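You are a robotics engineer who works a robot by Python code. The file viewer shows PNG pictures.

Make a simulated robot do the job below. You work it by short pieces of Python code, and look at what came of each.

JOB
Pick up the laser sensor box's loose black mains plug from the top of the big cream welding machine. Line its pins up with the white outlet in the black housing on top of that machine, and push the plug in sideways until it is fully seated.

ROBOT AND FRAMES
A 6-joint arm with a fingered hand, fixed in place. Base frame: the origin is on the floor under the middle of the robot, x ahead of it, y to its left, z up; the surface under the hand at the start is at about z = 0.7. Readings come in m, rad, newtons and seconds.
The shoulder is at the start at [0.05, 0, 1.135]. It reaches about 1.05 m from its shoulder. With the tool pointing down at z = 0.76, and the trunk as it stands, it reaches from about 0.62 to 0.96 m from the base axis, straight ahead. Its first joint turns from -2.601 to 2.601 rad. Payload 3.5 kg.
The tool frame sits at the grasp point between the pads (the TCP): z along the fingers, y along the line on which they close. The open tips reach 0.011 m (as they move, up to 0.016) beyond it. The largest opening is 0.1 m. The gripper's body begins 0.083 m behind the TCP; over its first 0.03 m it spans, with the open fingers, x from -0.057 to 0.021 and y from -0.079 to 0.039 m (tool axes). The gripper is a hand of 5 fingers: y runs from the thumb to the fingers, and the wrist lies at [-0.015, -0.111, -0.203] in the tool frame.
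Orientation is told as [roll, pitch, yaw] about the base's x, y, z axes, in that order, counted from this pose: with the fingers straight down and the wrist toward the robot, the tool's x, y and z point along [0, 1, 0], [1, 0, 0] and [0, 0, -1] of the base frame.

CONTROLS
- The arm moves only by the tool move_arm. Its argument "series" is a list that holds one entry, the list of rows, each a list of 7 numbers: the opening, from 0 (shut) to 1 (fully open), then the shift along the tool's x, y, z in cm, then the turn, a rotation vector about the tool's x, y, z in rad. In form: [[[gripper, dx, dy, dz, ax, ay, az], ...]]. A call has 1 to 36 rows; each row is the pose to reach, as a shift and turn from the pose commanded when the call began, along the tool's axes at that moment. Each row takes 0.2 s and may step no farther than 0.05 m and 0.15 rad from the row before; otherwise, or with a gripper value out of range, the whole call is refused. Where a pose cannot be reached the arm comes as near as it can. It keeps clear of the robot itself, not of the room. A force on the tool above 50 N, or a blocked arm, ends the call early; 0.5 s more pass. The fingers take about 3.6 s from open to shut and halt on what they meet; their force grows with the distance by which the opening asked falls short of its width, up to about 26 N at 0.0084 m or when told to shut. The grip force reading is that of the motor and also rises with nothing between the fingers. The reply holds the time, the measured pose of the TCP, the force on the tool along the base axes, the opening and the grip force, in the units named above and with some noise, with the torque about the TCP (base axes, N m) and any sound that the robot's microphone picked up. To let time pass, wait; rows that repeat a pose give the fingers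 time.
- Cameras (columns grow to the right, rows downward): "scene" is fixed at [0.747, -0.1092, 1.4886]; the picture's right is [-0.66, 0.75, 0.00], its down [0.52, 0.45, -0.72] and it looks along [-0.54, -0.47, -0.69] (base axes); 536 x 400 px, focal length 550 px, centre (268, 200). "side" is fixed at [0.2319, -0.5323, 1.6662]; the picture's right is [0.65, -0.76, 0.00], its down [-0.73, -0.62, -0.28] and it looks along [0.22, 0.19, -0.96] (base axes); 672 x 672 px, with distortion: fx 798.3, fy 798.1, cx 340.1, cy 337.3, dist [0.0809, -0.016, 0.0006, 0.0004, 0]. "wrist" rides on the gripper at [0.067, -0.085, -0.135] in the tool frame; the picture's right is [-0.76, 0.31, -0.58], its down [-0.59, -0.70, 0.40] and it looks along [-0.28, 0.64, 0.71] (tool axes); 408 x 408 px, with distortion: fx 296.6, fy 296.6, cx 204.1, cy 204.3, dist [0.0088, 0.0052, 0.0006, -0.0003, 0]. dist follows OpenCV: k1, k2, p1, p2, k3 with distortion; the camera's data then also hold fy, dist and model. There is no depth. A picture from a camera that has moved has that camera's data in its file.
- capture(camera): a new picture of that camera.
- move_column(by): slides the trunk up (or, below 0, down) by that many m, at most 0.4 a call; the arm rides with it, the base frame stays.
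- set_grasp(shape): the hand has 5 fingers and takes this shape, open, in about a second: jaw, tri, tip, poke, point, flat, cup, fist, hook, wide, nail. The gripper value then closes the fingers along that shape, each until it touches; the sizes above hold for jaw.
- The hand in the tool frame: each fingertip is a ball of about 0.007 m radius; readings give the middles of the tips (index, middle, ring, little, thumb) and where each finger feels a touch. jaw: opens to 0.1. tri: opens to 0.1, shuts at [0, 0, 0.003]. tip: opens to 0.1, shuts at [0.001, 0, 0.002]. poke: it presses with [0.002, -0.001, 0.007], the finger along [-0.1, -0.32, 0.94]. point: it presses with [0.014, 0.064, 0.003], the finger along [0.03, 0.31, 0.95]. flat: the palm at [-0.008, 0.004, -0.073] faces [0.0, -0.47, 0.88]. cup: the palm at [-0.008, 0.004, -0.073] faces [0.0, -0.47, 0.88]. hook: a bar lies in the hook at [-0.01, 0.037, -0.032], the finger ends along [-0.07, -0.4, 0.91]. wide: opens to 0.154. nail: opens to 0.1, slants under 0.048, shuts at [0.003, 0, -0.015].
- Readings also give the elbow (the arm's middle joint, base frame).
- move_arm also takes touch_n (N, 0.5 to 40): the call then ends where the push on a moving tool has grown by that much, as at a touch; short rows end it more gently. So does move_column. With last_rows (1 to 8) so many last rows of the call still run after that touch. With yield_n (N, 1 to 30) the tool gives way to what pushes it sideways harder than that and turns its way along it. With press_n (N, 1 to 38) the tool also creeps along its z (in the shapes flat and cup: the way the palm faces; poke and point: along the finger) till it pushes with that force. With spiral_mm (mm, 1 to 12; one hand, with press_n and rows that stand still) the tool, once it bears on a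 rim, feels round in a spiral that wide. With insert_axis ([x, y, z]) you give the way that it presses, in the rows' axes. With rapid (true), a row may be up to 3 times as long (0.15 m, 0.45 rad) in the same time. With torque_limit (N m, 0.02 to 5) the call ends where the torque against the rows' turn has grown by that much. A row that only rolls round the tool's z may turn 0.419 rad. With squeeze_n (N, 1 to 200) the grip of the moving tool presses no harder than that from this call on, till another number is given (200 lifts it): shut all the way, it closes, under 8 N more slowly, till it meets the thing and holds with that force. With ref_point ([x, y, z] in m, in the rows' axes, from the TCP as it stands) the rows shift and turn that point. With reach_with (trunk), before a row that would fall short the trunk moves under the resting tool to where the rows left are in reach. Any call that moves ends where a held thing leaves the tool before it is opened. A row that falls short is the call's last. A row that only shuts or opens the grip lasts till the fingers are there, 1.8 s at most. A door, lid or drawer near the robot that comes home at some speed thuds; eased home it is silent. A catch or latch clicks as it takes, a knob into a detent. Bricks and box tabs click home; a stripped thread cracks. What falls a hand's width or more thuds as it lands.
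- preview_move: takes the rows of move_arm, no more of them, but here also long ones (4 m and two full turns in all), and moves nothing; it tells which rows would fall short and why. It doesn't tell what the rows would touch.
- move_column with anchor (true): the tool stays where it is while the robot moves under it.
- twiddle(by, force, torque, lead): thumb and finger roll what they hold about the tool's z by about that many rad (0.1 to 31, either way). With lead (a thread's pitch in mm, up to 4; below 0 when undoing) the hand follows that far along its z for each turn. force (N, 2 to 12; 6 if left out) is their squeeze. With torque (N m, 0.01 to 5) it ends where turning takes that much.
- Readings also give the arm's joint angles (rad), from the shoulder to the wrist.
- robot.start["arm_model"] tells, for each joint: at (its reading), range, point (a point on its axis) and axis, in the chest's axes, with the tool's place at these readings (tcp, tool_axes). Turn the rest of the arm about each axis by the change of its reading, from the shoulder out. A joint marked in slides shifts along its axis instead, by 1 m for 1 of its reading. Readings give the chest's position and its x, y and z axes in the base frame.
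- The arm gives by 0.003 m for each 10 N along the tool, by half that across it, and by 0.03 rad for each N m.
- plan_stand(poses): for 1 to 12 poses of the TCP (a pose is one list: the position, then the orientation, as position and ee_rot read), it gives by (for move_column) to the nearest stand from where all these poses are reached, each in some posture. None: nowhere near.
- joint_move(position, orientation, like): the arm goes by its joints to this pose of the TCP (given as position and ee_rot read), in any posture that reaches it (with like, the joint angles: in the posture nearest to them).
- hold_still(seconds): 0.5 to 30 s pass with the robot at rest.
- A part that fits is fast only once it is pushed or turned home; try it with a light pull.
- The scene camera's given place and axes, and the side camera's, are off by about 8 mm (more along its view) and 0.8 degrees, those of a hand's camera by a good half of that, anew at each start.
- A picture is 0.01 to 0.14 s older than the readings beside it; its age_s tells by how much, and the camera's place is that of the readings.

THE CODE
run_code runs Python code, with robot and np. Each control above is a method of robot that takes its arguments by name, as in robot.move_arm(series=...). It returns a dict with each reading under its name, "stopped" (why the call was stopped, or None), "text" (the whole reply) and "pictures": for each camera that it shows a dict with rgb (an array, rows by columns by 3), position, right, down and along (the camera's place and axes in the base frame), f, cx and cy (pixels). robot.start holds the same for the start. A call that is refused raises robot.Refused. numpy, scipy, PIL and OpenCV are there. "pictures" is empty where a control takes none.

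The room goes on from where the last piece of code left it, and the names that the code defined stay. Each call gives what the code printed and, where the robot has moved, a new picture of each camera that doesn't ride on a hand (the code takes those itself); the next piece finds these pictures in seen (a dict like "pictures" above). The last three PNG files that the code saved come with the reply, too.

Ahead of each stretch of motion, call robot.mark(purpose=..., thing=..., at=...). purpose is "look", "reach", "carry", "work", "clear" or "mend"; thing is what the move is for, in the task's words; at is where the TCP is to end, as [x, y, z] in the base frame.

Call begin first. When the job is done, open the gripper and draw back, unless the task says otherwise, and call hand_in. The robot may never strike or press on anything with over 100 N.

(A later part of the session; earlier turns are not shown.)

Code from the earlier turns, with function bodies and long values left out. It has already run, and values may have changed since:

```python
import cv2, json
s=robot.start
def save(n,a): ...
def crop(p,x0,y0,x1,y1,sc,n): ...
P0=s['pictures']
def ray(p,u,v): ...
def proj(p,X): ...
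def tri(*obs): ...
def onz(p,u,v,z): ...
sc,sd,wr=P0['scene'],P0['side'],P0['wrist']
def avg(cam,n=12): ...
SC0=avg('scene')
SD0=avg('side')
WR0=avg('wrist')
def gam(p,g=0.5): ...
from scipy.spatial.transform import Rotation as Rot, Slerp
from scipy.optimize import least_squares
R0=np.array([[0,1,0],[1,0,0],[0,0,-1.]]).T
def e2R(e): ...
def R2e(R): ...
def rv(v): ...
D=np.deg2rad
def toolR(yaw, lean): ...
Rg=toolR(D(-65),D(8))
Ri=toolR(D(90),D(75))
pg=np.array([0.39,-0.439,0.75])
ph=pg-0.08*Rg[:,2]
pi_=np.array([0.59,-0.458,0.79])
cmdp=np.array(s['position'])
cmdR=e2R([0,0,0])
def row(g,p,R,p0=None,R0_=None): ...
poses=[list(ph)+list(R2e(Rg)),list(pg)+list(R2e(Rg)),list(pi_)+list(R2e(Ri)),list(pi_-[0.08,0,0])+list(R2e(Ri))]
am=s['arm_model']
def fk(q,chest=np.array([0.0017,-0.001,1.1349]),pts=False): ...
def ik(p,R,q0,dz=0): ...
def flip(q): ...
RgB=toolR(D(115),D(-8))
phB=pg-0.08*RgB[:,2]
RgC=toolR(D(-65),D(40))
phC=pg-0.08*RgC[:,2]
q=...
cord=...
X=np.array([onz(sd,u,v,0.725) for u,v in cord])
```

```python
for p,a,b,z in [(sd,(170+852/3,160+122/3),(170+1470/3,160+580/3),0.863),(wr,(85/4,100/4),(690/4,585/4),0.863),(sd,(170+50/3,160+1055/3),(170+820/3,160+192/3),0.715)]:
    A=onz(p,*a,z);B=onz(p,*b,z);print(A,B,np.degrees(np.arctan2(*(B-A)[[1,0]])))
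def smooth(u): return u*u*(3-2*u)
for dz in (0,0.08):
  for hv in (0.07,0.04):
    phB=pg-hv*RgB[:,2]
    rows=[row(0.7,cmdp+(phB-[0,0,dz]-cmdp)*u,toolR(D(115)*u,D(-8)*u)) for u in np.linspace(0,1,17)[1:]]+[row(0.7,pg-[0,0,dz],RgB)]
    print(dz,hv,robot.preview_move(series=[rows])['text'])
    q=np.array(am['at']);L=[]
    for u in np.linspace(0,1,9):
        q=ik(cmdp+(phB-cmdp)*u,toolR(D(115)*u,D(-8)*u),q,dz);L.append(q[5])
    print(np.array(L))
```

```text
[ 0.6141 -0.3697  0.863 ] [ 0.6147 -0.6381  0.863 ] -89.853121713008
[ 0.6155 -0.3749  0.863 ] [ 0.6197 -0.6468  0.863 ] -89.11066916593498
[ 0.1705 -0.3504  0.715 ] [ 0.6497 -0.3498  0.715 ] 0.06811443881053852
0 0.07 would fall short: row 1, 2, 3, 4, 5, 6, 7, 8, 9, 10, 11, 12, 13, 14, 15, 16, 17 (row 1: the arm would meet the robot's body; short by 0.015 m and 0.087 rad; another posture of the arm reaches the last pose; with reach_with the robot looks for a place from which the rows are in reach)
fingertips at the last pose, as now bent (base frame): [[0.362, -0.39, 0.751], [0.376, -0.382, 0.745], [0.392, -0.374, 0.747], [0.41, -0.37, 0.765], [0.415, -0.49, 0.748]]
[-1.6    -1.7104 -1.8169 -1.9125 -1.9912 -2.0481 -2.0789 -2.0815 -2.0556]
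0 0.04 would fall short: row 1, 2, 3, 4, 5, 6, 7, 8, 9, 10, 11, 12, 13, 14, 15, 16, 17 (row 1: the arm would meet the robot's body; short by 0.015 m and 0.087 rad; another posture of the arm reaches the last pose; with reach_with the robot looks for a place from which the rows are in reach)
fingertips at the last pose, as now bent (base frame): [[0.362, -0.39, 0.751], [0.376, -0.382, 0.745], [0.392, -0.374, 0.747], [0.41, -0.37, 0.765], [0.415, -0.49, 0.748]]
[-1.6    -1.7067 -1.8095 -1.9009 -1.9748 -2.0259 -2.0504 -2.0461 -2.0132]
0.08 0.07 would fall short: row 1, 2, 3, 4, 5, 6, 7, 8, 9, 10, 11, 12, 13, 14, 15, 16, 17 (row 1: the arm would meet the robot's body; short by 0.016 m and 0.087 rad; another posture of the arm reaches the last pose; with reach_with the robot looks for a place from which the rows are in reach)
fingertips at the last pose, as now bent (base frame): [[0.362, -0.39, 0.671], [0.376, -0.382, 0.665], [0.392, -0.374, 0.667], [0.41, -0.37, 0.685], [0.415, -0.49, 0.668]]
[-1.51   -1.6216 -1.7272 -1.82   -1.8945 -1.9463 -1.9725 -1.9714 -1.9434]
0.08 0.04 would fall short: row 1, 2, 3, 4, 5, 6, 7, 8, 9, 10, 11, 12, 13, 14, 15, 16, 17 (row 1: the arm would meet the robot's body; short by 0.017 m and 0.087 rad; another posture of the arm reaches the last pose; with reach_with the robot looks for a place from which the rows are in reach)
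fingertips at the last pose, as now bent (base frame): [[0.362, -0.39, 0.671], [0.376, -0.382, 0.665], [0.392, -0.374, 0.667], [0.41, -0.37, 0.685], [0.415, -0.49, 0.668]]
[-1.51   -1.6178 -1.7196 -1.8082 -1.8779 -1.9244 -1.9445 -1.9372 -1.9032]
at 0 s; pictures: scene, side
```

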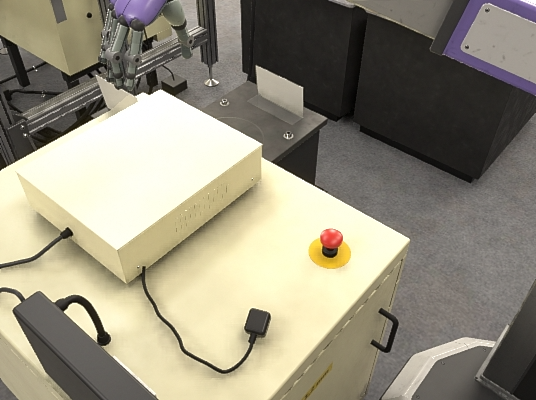

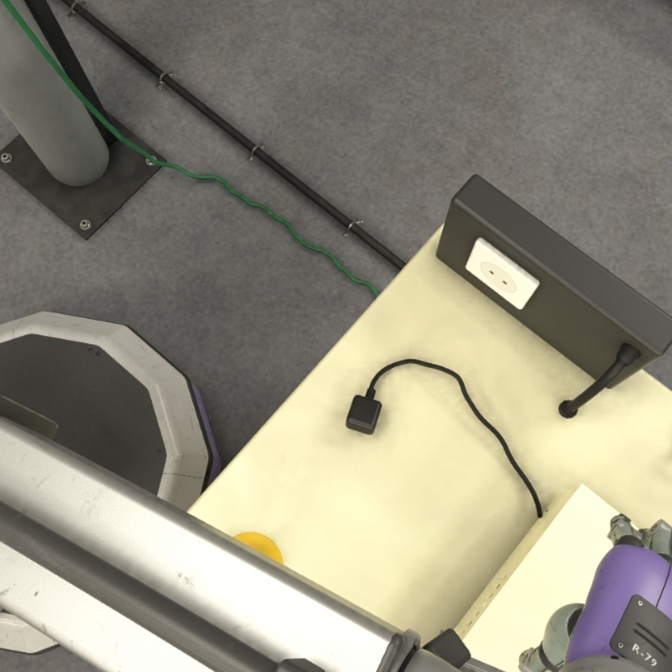

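```python
import re
q0=np.array(am['at']);p00,R00=fk(q0)
def qrows(qs,g=0.7): return [row(g,*fk(q),p00,R00) for q in qs]
def prev(rows):
    t=robot.preview_move(series=[rows])['text'].split('\nfingertips')[0];return t
for j6 in (-2.9,-2.6,-2.2,-1.8,-1.26,-0.8,-0.3,0.3,1,1.7,2.3,2.8):
    qa=q0.copy();qa[5]=-1.0
    qs=[q0+(qa-q0)*u for u in (0.33,0.66,1)]
    qb=qa.copy();qb[6]=j6
    qs+=[qa+(qb-qa)*u for u in np.linspace(0,1,13)[1:]]
    js=np.arange(-1.1,-2.01,-0.05)
    for j5 in js:
        qc=qb.copy();qc[5]=j5;qs.append(qc)
    t=prev(qrows(qs));m=re.search(r'row (\d+)',t)
    print(j6,(qs[int(m.group(1))-1][5:] if m else None),t[t.find('('):][:90] if m else t)
qs=[]
for sl in (0.15,0.08,0.05,0.04,0.03,0.02,0.015,0.01,0.005,0,-0.005,-0.01):
    q=q0.copy();q[5]=-1.2;q[3]=sl;qs.append(q)
print(prev(qrows(qs)))
for dz in (0,0.08):
    rows=[row(0.7,cmdp+(ph-[0,0,dz]-cmdp)*u,toolR(D(-65)*u,D(8)*u)) for u in np.linspace(0,1,17)[1:]]+[row(0.7,pg-[0,0,dz],Rg)]
    print(dz,prev(rows))
```

```text
-2.9 None every row is in reach
-2.6 None every row is in reach
-2.2 None every row is in reach
-1.8 [-1.95 -1.8 ] (row 33: the arm would meet the robot's body; short by 0.012 m and 0.052 rad; the last pos
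-1.26 [-1.65 -1.26] (row 27: the arm would meet the robot's body; short by 0.007 m and 0.035 rad; no clear pos
-0.8 None every row is in reach
-0.3 None every row is in reach
0.3 None every row is in reach
1 None every row is in reach
1.7 None every row is in reach
2.3 [-1.      2.0037] (row 14: joint 3 at its end (1 is at the shoulder); short by 0.009 m and 4.625 rad; anothe
2.8 [-1.     2.124] (row 13: joint 3 at its end (1 is at the shoulder); short by 0.01 m and 4.555 rad; another
would fall short: row 10, 11, 12 (row 10: joint 3 at its end (1 is at the shoulder); short by 0.004 m and 0.0 rad; the last pose is in reach with the trunk moved by -0.05 m; with reach_with the robot looks for a place from which the rows are in reach)
0 would fall short: row 13, 14, 15, 16, 17 (row 13: joint 3 at its end (1 is at the shoulder); short by 0.018 m and 0.052 rad; another posture of the arm reaches the last pose; with reach_with the robot looks for a place from which the rows are in reach)
0.08 every row is in reach
at 0 s; pictures: scene, side
```

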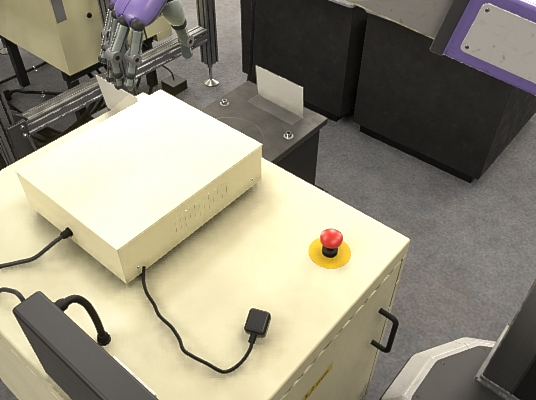

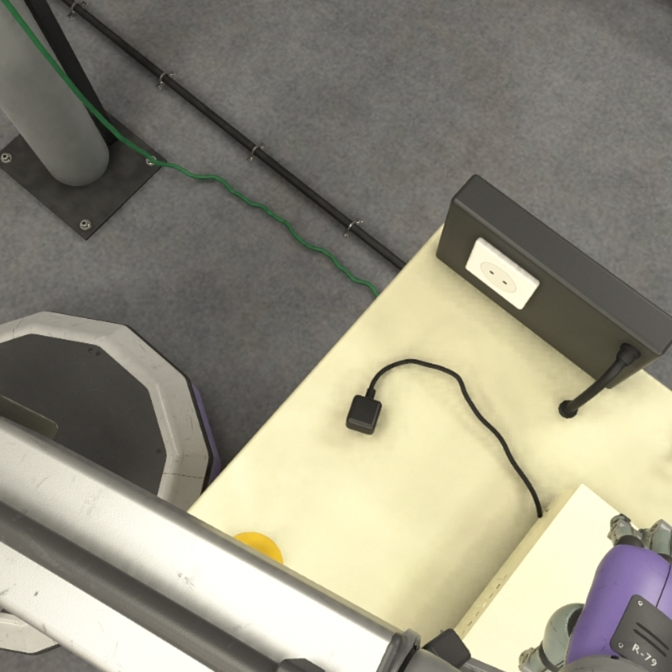

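```python
def qpos(p,w,qi):
    # wrist joints w given, solve the first three for TCP position p
    def mk(x): return np.array([x[0],x[1],0,x[2],*w])
    x=least_squares(lambda x:fk(mk(x))[0]-p,[qi[0],qi[1],qi[3]]).x
    return mk(x)
def steps(rows):
    r=np.array([[0]*7]+rows);dp=np.linalg.norm(np.diff(r[:,1:4],axis=0),axis=1)
    Rs=Rot.from_rotvec(r[:,4:]);da=(Rs[:-1].inv()*Rs[1:]).magnitude();return dp.max(),da.max()
pg=np.array([0.386,-0.44,0.745])
for ln in (0,8,16,24):
    print(ln,ik(pg,toolR(D(115),D(-ln)),np.array([0.88,1.3,0,0.21,0.04,-1.95,-2.84])))
phB=pg-0.075*RgB[:,2]
qh=ik(phB,RgB,np.array([0.88,1.3,0,0.21,0.04,-1.95,-2.84]));qh[5]=-1.95
N=24;qs=[];q=q0
from scipy.interpolate import PchipInterpolator as PC
j5f=PC([0,0.12,0.3,0.7,1],[q0[5],-1.53,-1.56,-1.8,-1.95])
def ease(u): return 0.5*u+0.5*smooth(u)
for u in ease(np.linspace(0,1,N+1)[1:]):
    w=q0[4:]+(qh[4:]-q0[4:])*u;w[1]=j5f(u)
    p=p00+(phB-p00)*np.array([1-(1-u)**1.3,1-(1-u)**1.3,u])
    q=qpos(p,w,q);qs.append(q)
rows1=qrows(qs,0.65)
for i,r in enumerate(rows1): r[0]=float(1-0.35*min(1,(i+1)/18))
print(steps(rows1),prev(rows1))
for q in qs[::3]+[qs[-1]]:
    p,R,o=fk(q,pts=True);print(q,p,np.degrees(R2e(R)),o[5])
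RiB=toolR(D(-90),D(-75))
for a in (10,15,20,25):
  for bk in (0.06,0.02,0):
    q=ik(np.array([0.595-bk,-0.458,0.79]),toolR(D(-90),D(-90+a)),np.array([0.8,1,0,0.09,2.7,-0.38,-1.4]));print(a,bk,q,fk(q,pts=True)[2][5])
```

```text
0 [ 0.9343  1.2954 -0.      0.2104  0.1287 -1.9295 -2.936 ]
8 [ 0.8933  1.2922 -0.      0.2174  0.0392 -1.9504 -2.8517]
16 [ 0.8542  1.2841  0.      0.2264 -0.0485 -1.9787 -2.7707]
24 [ 0.8179  1.2716  0.      0.237  -0.1341 -2.0137 -2.6936]
(np.float64(1.9282631301418367), np.float64(0.12016321771107068)) every row is in reach
[ 1.3234  1.7766  0.      0.2265  0.6114 -1.5783 -1.2929] [ 0.3304 -0.6602  1.076 ] [-2.1572  0.4852  1.4114] [ 0.2212 -0.6703  1.2803]
[ 1.2813  1.7576  0.      0.1892  0.5558 -1.53   -1.4456] [ 0.3387 -0.6316  1.0505] [-8.8833  3.7252  8.6041] [ 0.2396 -0.63    1.2601]
[ 1.2217  1.7248  0.      0.1622  0.4823 -1.5477 -1.6475] [ 0.3492 -0.5953  1.0168] [-12.2504   9.8337  21.2431] [ 0.2689 -0.5961  1.2343]
[ 1.1502  1.6786  0.      0.1434  0.3975 -1.5991 -1.8802] [ 0.3607 -0.5557  0.9779] [-11.7574  16.3214  38.0312] [ 0.3049 -0.5656  1.2028]
[ 1.0733  1.6194  0.      0.142   0.3083 -1.7023 -2.1251] [ 0.3718 -0.5171  0.937 ] [-5.7713 19.5419 59.1092] [ 0.3484 -0.5458  1.1659]
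[ 0.9996  1.5527  0.      0.1486  0.2214 -1.802  -2.3639] [ 0.3817 -0.4832  0.8971] [ 0.7654 18.0384 79.9003] [ 0.3917 -0.5286  1.1243]
[ 0.9378  1.4886  0.      0.1575  0.1433 -1.8731 -2.5781] [ 0.3893 -0.457   0.8614] [ 4.6444 13.9441 96.9419] [ 0.4277 -0.5122  1.0833]
[ 0.8947  1.4355  0.      0.1695  0.081  -1.9261 -2.7493] [ 0.394  -0.4405  0.8328] [  6.1633   9.1226 109.2671] [ 0.4545 -0.502   1.0481]
[ 0.879   1.4104  0.      0.1775  0.0515 -1.95   -2.8304] [ 0.3955 -0.4356  0.8193] [  6.3164   6.5319 114.5623] [ 0.4659 -0.4998  1.0307]
10 0.06 [ 0.8899  0.9409 -0.      0.0719  2.669  -0.5358 -1.295 ] [ 0.3325 -0.3468  0.8104]
10 0.02 [ 0.824   0.9678 -0.      0.0933  2.7748 -0.4893 -1.3727] [ 0.3725 -0.3468  0.8104]
10 0 [ 0.7938  0.9812 -0.      0.1047  2.8286 -0.4683 -1.4141] [ 0.3925 -0.3468  0.8104]
15 0.06 [ 0.8855  0.9688  0.      0.0631  2.6115 -0.4425 -1.2897] [ 0.3351 -0.3468  0.828 ]
15 0.02 [ 0.8201  0.9952 -0.      0.085   2.7299 -0.3943 -1.3795] [ 0.3751 -0.3468  0.828 ]
15 0 [ 0.7901  1.0083  0.      0.0967  2.7921 -0.3728 -1.4291] [ 0.3951 -0.3468  0.828 ]
20 0.06 [ 0.8785  0.9982  0.      0.0557  2.537  -0.3479 -1.2657] [ 0.3391 -0.3468  0.8453]
20 0.02 [ 0.8139  1.0239  0.      0.0782  2.6727 -0.2977 -1.3725] [ 0.3791 -0.3468  0.8453]
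20 0 [ 0.7842  1.0366 -0.      0.0901  2.7483 -0.2755 -1.4354] [ 0.3991 -0.3468  0.8453]
25 0.06 [ 0.8691  1.0286 -0.      0.0498  2.4242 -0.253  -1.202 ] [ 0.3447 -0.3468  0.8622]
25 0.02 [ 0.8055  1.0536  0.      0.0729  2.5831 -0.2002 -1.332 ] [ 0.3847 -0.3468  0.8622]
25 0 [ 0.7763  1.0659 -0.      0.0852  2.6823 -0.177  -1.4185] [ 0.4047 -0.3468  0.8621]
at 0 s; pictures: scene, side
```

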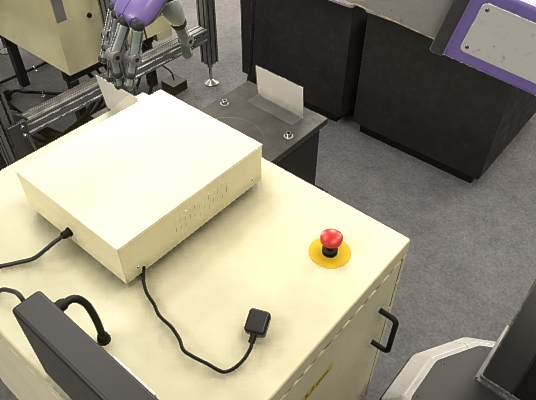

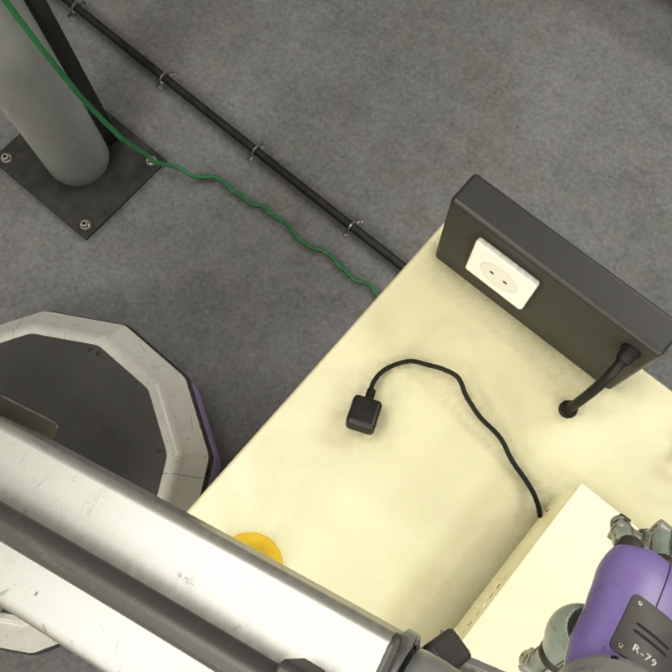

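```python
robot.mark(purpose='reach',thing='black mains plug',at=[float(x) for x in phB])
r=robot.set_grasp(shape='tri');print(r['text'])
def run(rows,**kw):
    global cmdp,cmdR,last
    last=robot.move_arm(series=[rows],**kw)
    l=np.array(rows[-1]);cmdp=cmdp+cmdR@l[1:4]/100;cmdR=cmdR@rv(l[4:])
    print(last['text']);print('cmd',cmdp,R2e(cmdR));return last
r1=run(rows1)
WR1=avg('wrist');SC1=avg('scene',6);SD1=avg('side',6)
crop(WR1,0,0,408,408,3,'a.png')
```

```text
clock: 0.9
position: [0.3258, -0.6683, 1.0813]
ee_rot: [0.001, 0.001, 0.001]
contact_force: [-0.9, 0.1, 0.6]
torque: [0.04, -0.02, -0.01]
gripper_width: 0.0997
finger_force: 0.2
shape: tri
fingertips: [[0.0095, 0.0547, -0.0004], [-0.0088, 0.0561, 0.0035], [-0.0243, -0.0149, -0.0351], [-0.0347, -0.014, -0.0412], [-0.0002, -0.0579, 0.0028]]
joint angles: [1.333, 1.78, 0.0, 0.237, 0.625, -1.599, -1.255]
elbow: [0.1906, -0.5867, 1.264]
trunk travel left (down, up): [-0.63, 0.08]
chest position: [0.0017, -0.001, 1.1349]
chest axes: [[1.0, 0.0, 0.0002], [0.0, 1.0, 0.001], [-0.0002, -0.001, 1.0]]
clock: 6.3
position: [0.3939, -0.4348, 0.8186]
ee_rot: [0.111, 0.113, 2.002]
contact_force: [0.1, 0.4, 0.6]
torque: [0.0, -0.02, 0.01]
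gripper_width: 0.0656
finger_force: 0.0
shape: tri
fingertips: [[0.0097, 0.0389, 0.0039], [-0.0091, 0.0395, 0.0046], [-0.0238, -0.0176, -0.0416], [-0.0344, -0.0158, -0.0495], [-0.0001, -0.0396, 0.003]]
joint angles: [0.88, 1.41, 0.0, 0.176, 0.049, -1.951, -2.833]
elbow: [0.3991, -0.4269, 1.0465]
joints allow a turn about the tool's z of: [2.094, -0.175]
trunk travel left (down, up): [-0.63, 0.08]
chest position: [0.0007, -0.0012, 1.1356]
chest axes: [[1.0, 0.0, -0.0003], [0.0, 1.0, 0.0005], [0.0003, -0.0005, 1.0]]
cmd [ 0.3928 -0.4368  0.8186] [0.1095 0.1132 1.9996]
at 6 s; pictures: scene, side, a.png
```

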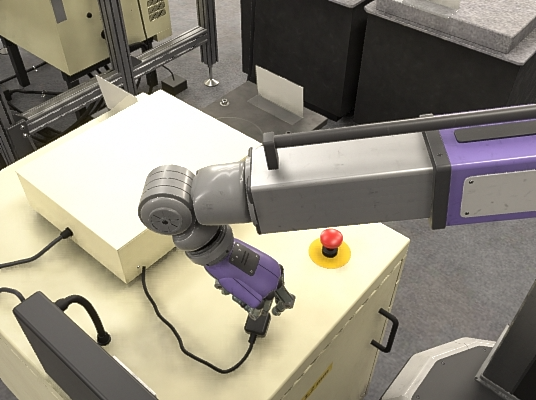

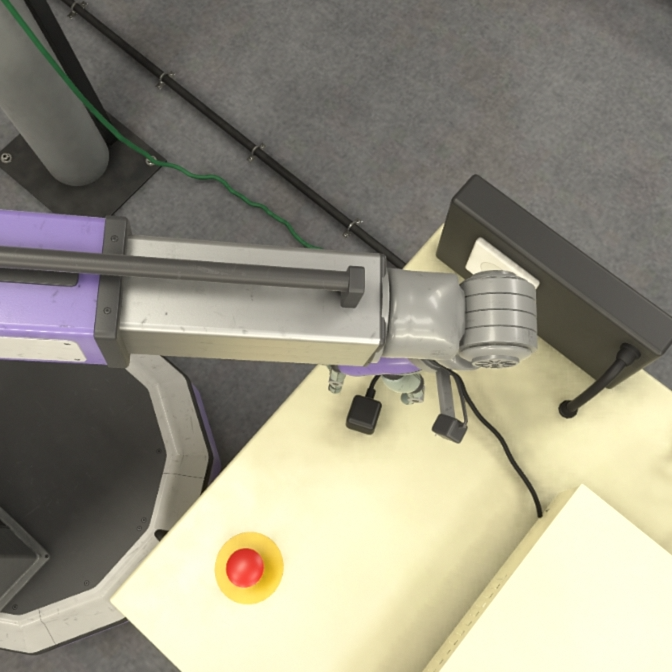

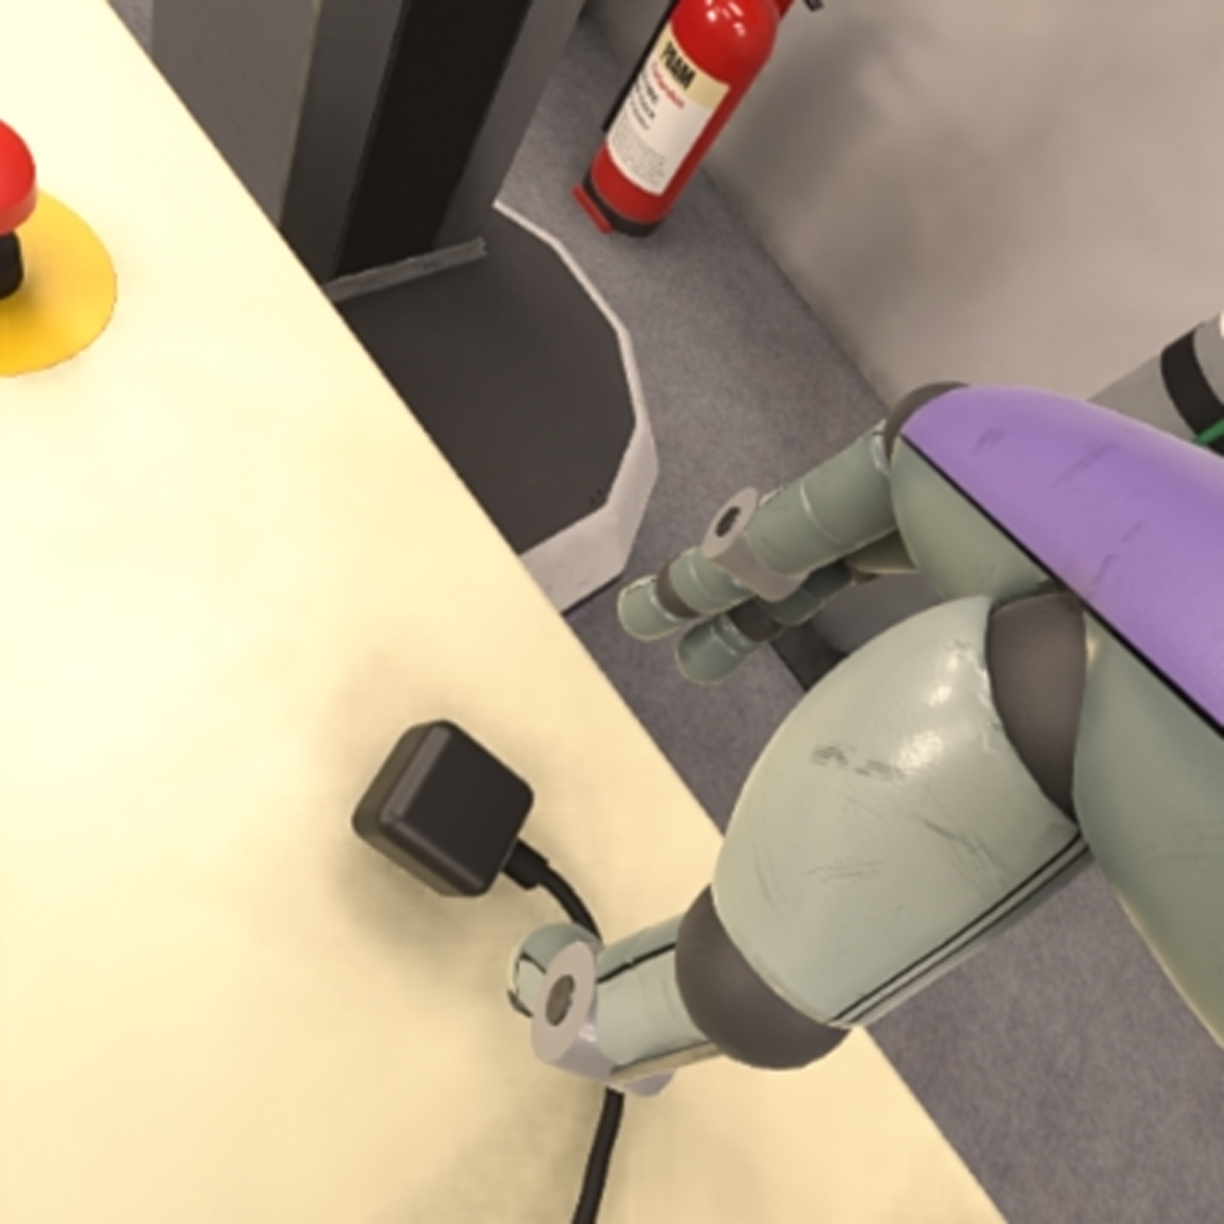

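```python
def gcrop(p,x0,y0,x1,y1,sc,n=None,g=1,pts=None,grid=10):
    a=gam(p,g) if 'f32' in p else p['rgb']
    c=cv2.resize(np.ascontiguousarray(a[y0:y1,x0:x1]),None,fx=sc,fy=sc,interpolation=cv2.INTER_CUBIC)
    for x in range(-(-x0//grid)*grid,x1,grid):
        X=int((x-x0+.5)*sc);cv2.line(c,(X,0),(X,10),(255,0,0),1);cv2.putText(c,str(x),(X-12,22),0,0.4,(255,0,0),1)
    for y in range(-(-y0//grid)*grid,y1,grid):
        Y=int((y-y0+.5)*sc);cv2.line(c,(0,Y),(10,Y),(255,0,0),1);cv2.putText(c,str(y),(12,Y+4),0,0.4,(255,0,0),1)
    if pts is not None:
        for u,v in pts: cv2.circle(c,(int((u-x0+.5)*sc),int((v-y0+.5)*sc)),2,(0,160,255),-1)
    if n: save(n,c)
    return c
def tipsW(r): return np.array(r['position'])+np.array(r['fingertips'])@e2R(r['ee_rot']).T
gcrop(WR1,105,185,255,345,7,'a.png',0.6,proj(WR1,tipsW(r1)))
gcrop(SC1,205,260,310,350,10,'b.png',0.8,proj(SC1,tipsW(r1)))
gcrop(SD1,315,350,480,455,7,'c.png',0.8,proj(SD1,np.vstack([tipsW(r1),WR1['position']])))
print(robot.capture(camera='wrist')['text'])
```

```text
taken
at 6 s; pictures: a.png, b.png, c.png
```

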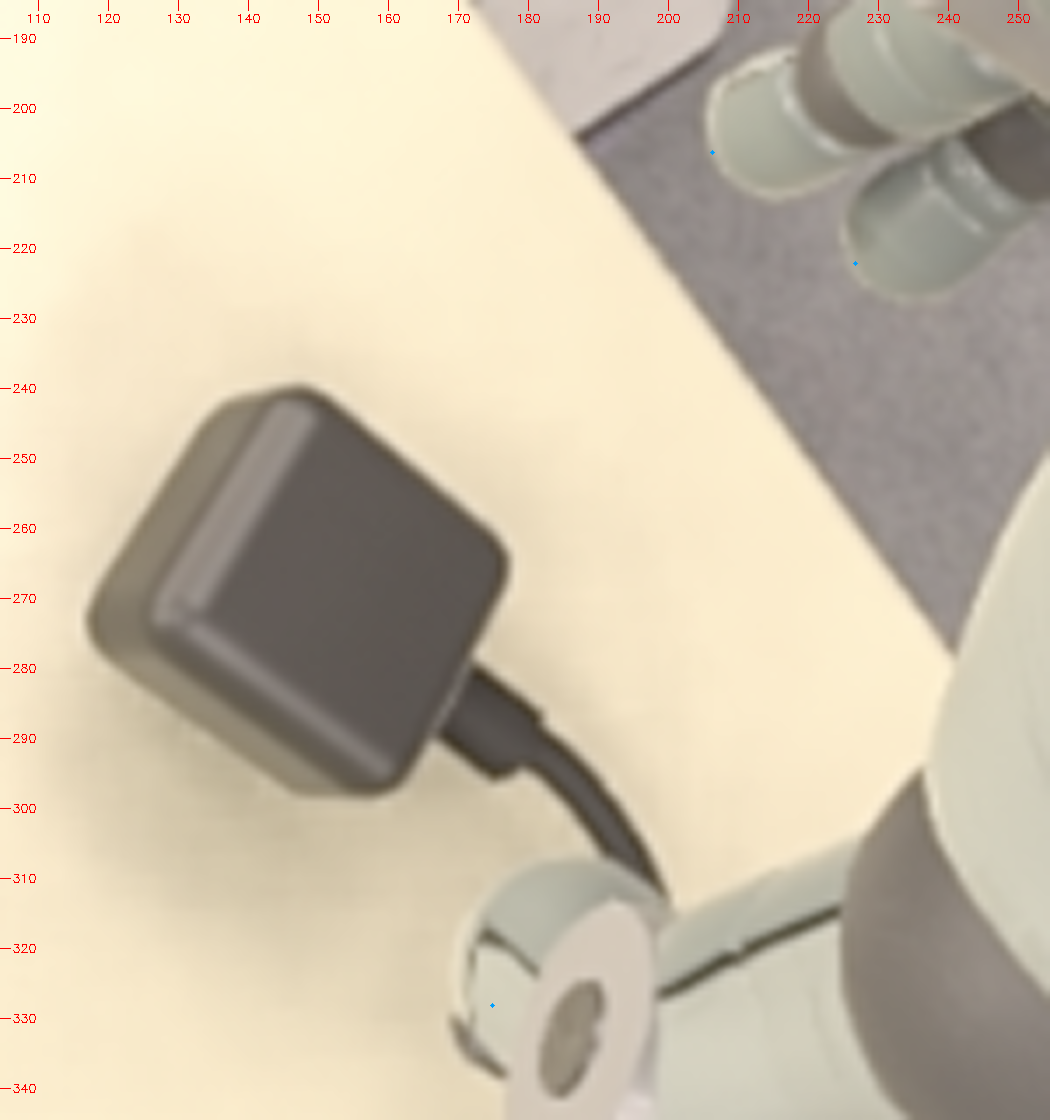

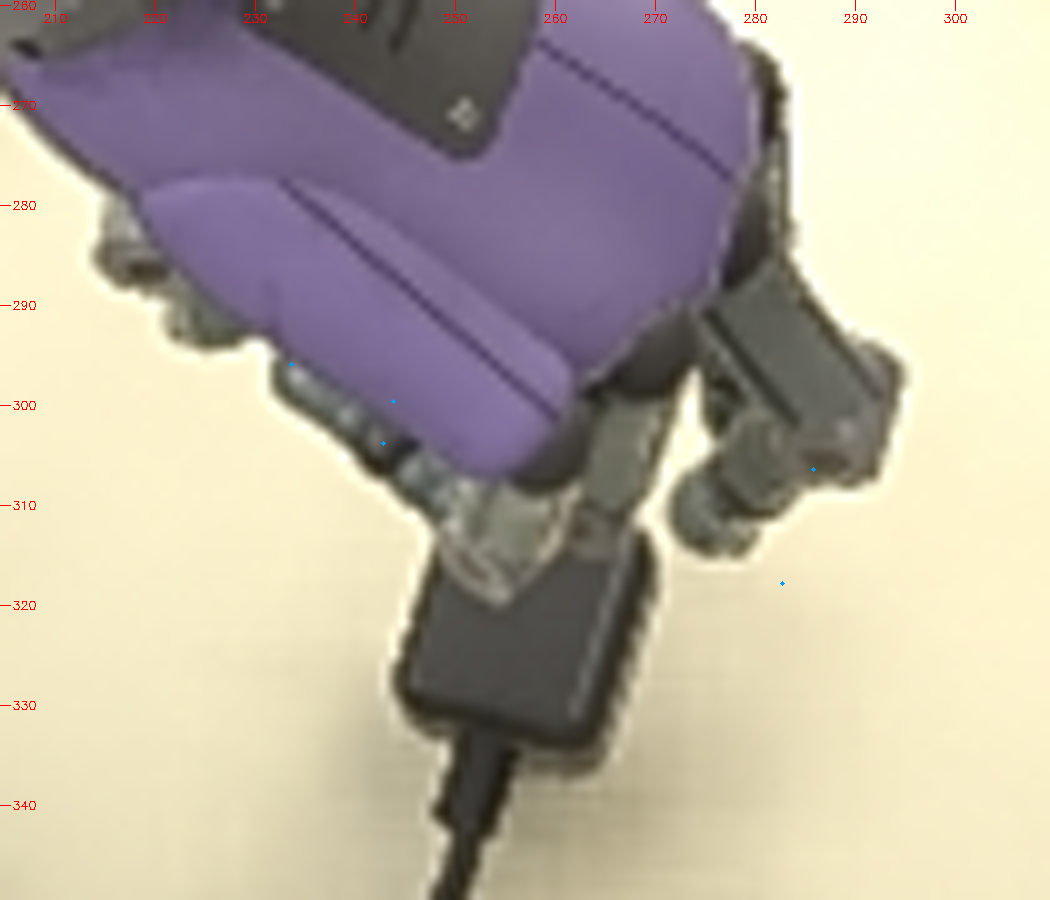

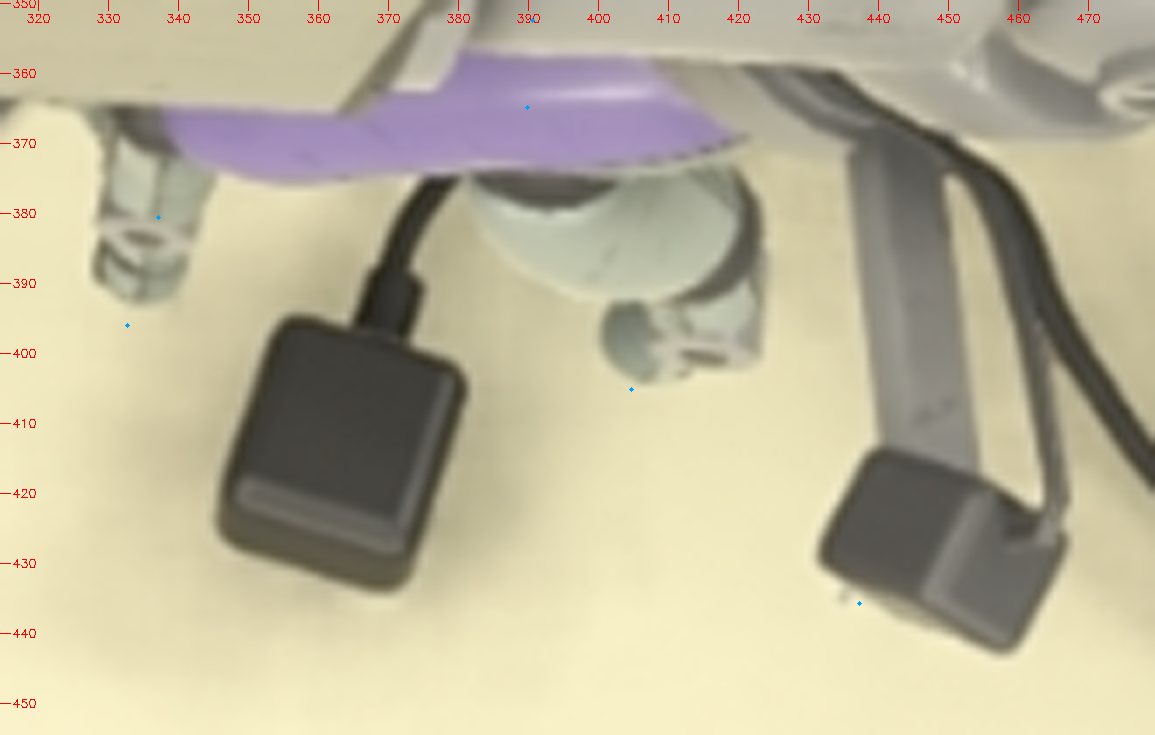

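```python
from scipy.ndimage import map_coordinates, gaussian_filter1d
def edge(p,poly,step=1.5,w=3,closed=False):
    f=p['f32'];out=[];poly=np.array(poly,float)
    for a,b in zip(poly[:-1],poly[1:]):
        L=np.linalg.norm(b-a);t=(b-a)/L;n=np.array([t[1],-t[0]])
        for u in np.arange(min(step,L)/2,L,step):
            c=a+t*u;ss=np.arange(-w-1.5,w+1.51,0.1);P=c+ss[:,None]*n
            v=np.array([map_coordinates(f[...,k],[P[:,1],P[:,0]],order=1,mode='nearest') for k in range(3)])
            g=np.linalg.norm(gaussian_filter1d(v,6,axis=1,order=1),axis=0);g[:15]=0;g[-15:]=0
            out.append(P[np.argmax(g)])
    return np.array(out)
def arc(c,r,a0,a1,n=8): 
    a=np.radians(np.linspace(a0,a1,n));return np.c_[c[0]+r*np.cos(a),c[1]+r*np.sin(a)]
E={}
E['plug_w1']=edge(WR1,[(165,292),(161,297),(156,298.5),(148,298),(144,296),(120,278.5),(117,274),(117.5,270),(134,244),(138,241),(146,239.3),(150,240),(175,260),(177.5,264.5),(177,269),(173,277)],w=2)
E['rel_w1']=np.vstack([edge(WR1,[(173.5,280),(181,286)],w=1.5),edge(WR1,[(168,290.5),(174,295.3)],w=1.5)])
E['plug_sd']=edge(SD0,[(375.5,399.5),(379.5,401.3),(381.3,405),(373.3,431),(371,433.7),(367,434),(348,428),(345.5,425),(345.7,421),(353.5,397),(356.5,394.5),(363,395.7)],w=1.5,step=1)
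E['rel_sd']=np.vstack([edge(SD0,[(365.3,394.3),(367,389)],w=1.2),edge(SD0,[(375,391.5),(373.7,396.5)],w=1.2)])
E['plug_sc']=edge(SC0,[(247.5,333),(244.7,330.8),(243.7,327),(249.3,309.5),(252.5,307.5),(268,311.5),(270.5,315),(270,320),(264.8,335),(262,337.3),(258,337)],w=1.0,step=1)
E['rel_sc']=np.vstack([edge(SC0,[(249.5,335),(248,340)],w=1.2),edge(SC0,[(256,338),(254.5,342)],w=1.2)])
a=gcrop(WR1,110,232,190,305,8,None,0.6,np.vstack([E['plug_w1'],E['rel_w1']]))
b=gcrop(SD0,335,380,395,441,8,None,0.6,np.vstack([E['plug_sd'],E['rel_sd']]))
c=gcrop(SC0,235,298,280,350,11,None,0.6,np.vstack([E['plug_sc'],E['rel_sc']]))
def hcat(L,n):
    h=max(x.shape[0] for x in L);save(n,np.hstack([np.pad(x,((0,h-x.shape[0]),(0,4),(0,0))) for x in L]))
hcat([a,b,c],'a.png')
hcat([gcrop(SC0,95,25,200,100,8,None,0.8,proj(SC0,tipsW(s))),gcrop(WR0,210,165,290,230,8,None,0.8,proj(WR0,tipsW(s)))],'b.png')
hcat([gcrop(SC0,105,240,155,290,9),gcrop(SD0,530,475,595,530,8),gcrop(WR0,90,225,145,275,9)],'c.png')
```

```text
at 6 s; pictures: a.png, b.png, c.png
```

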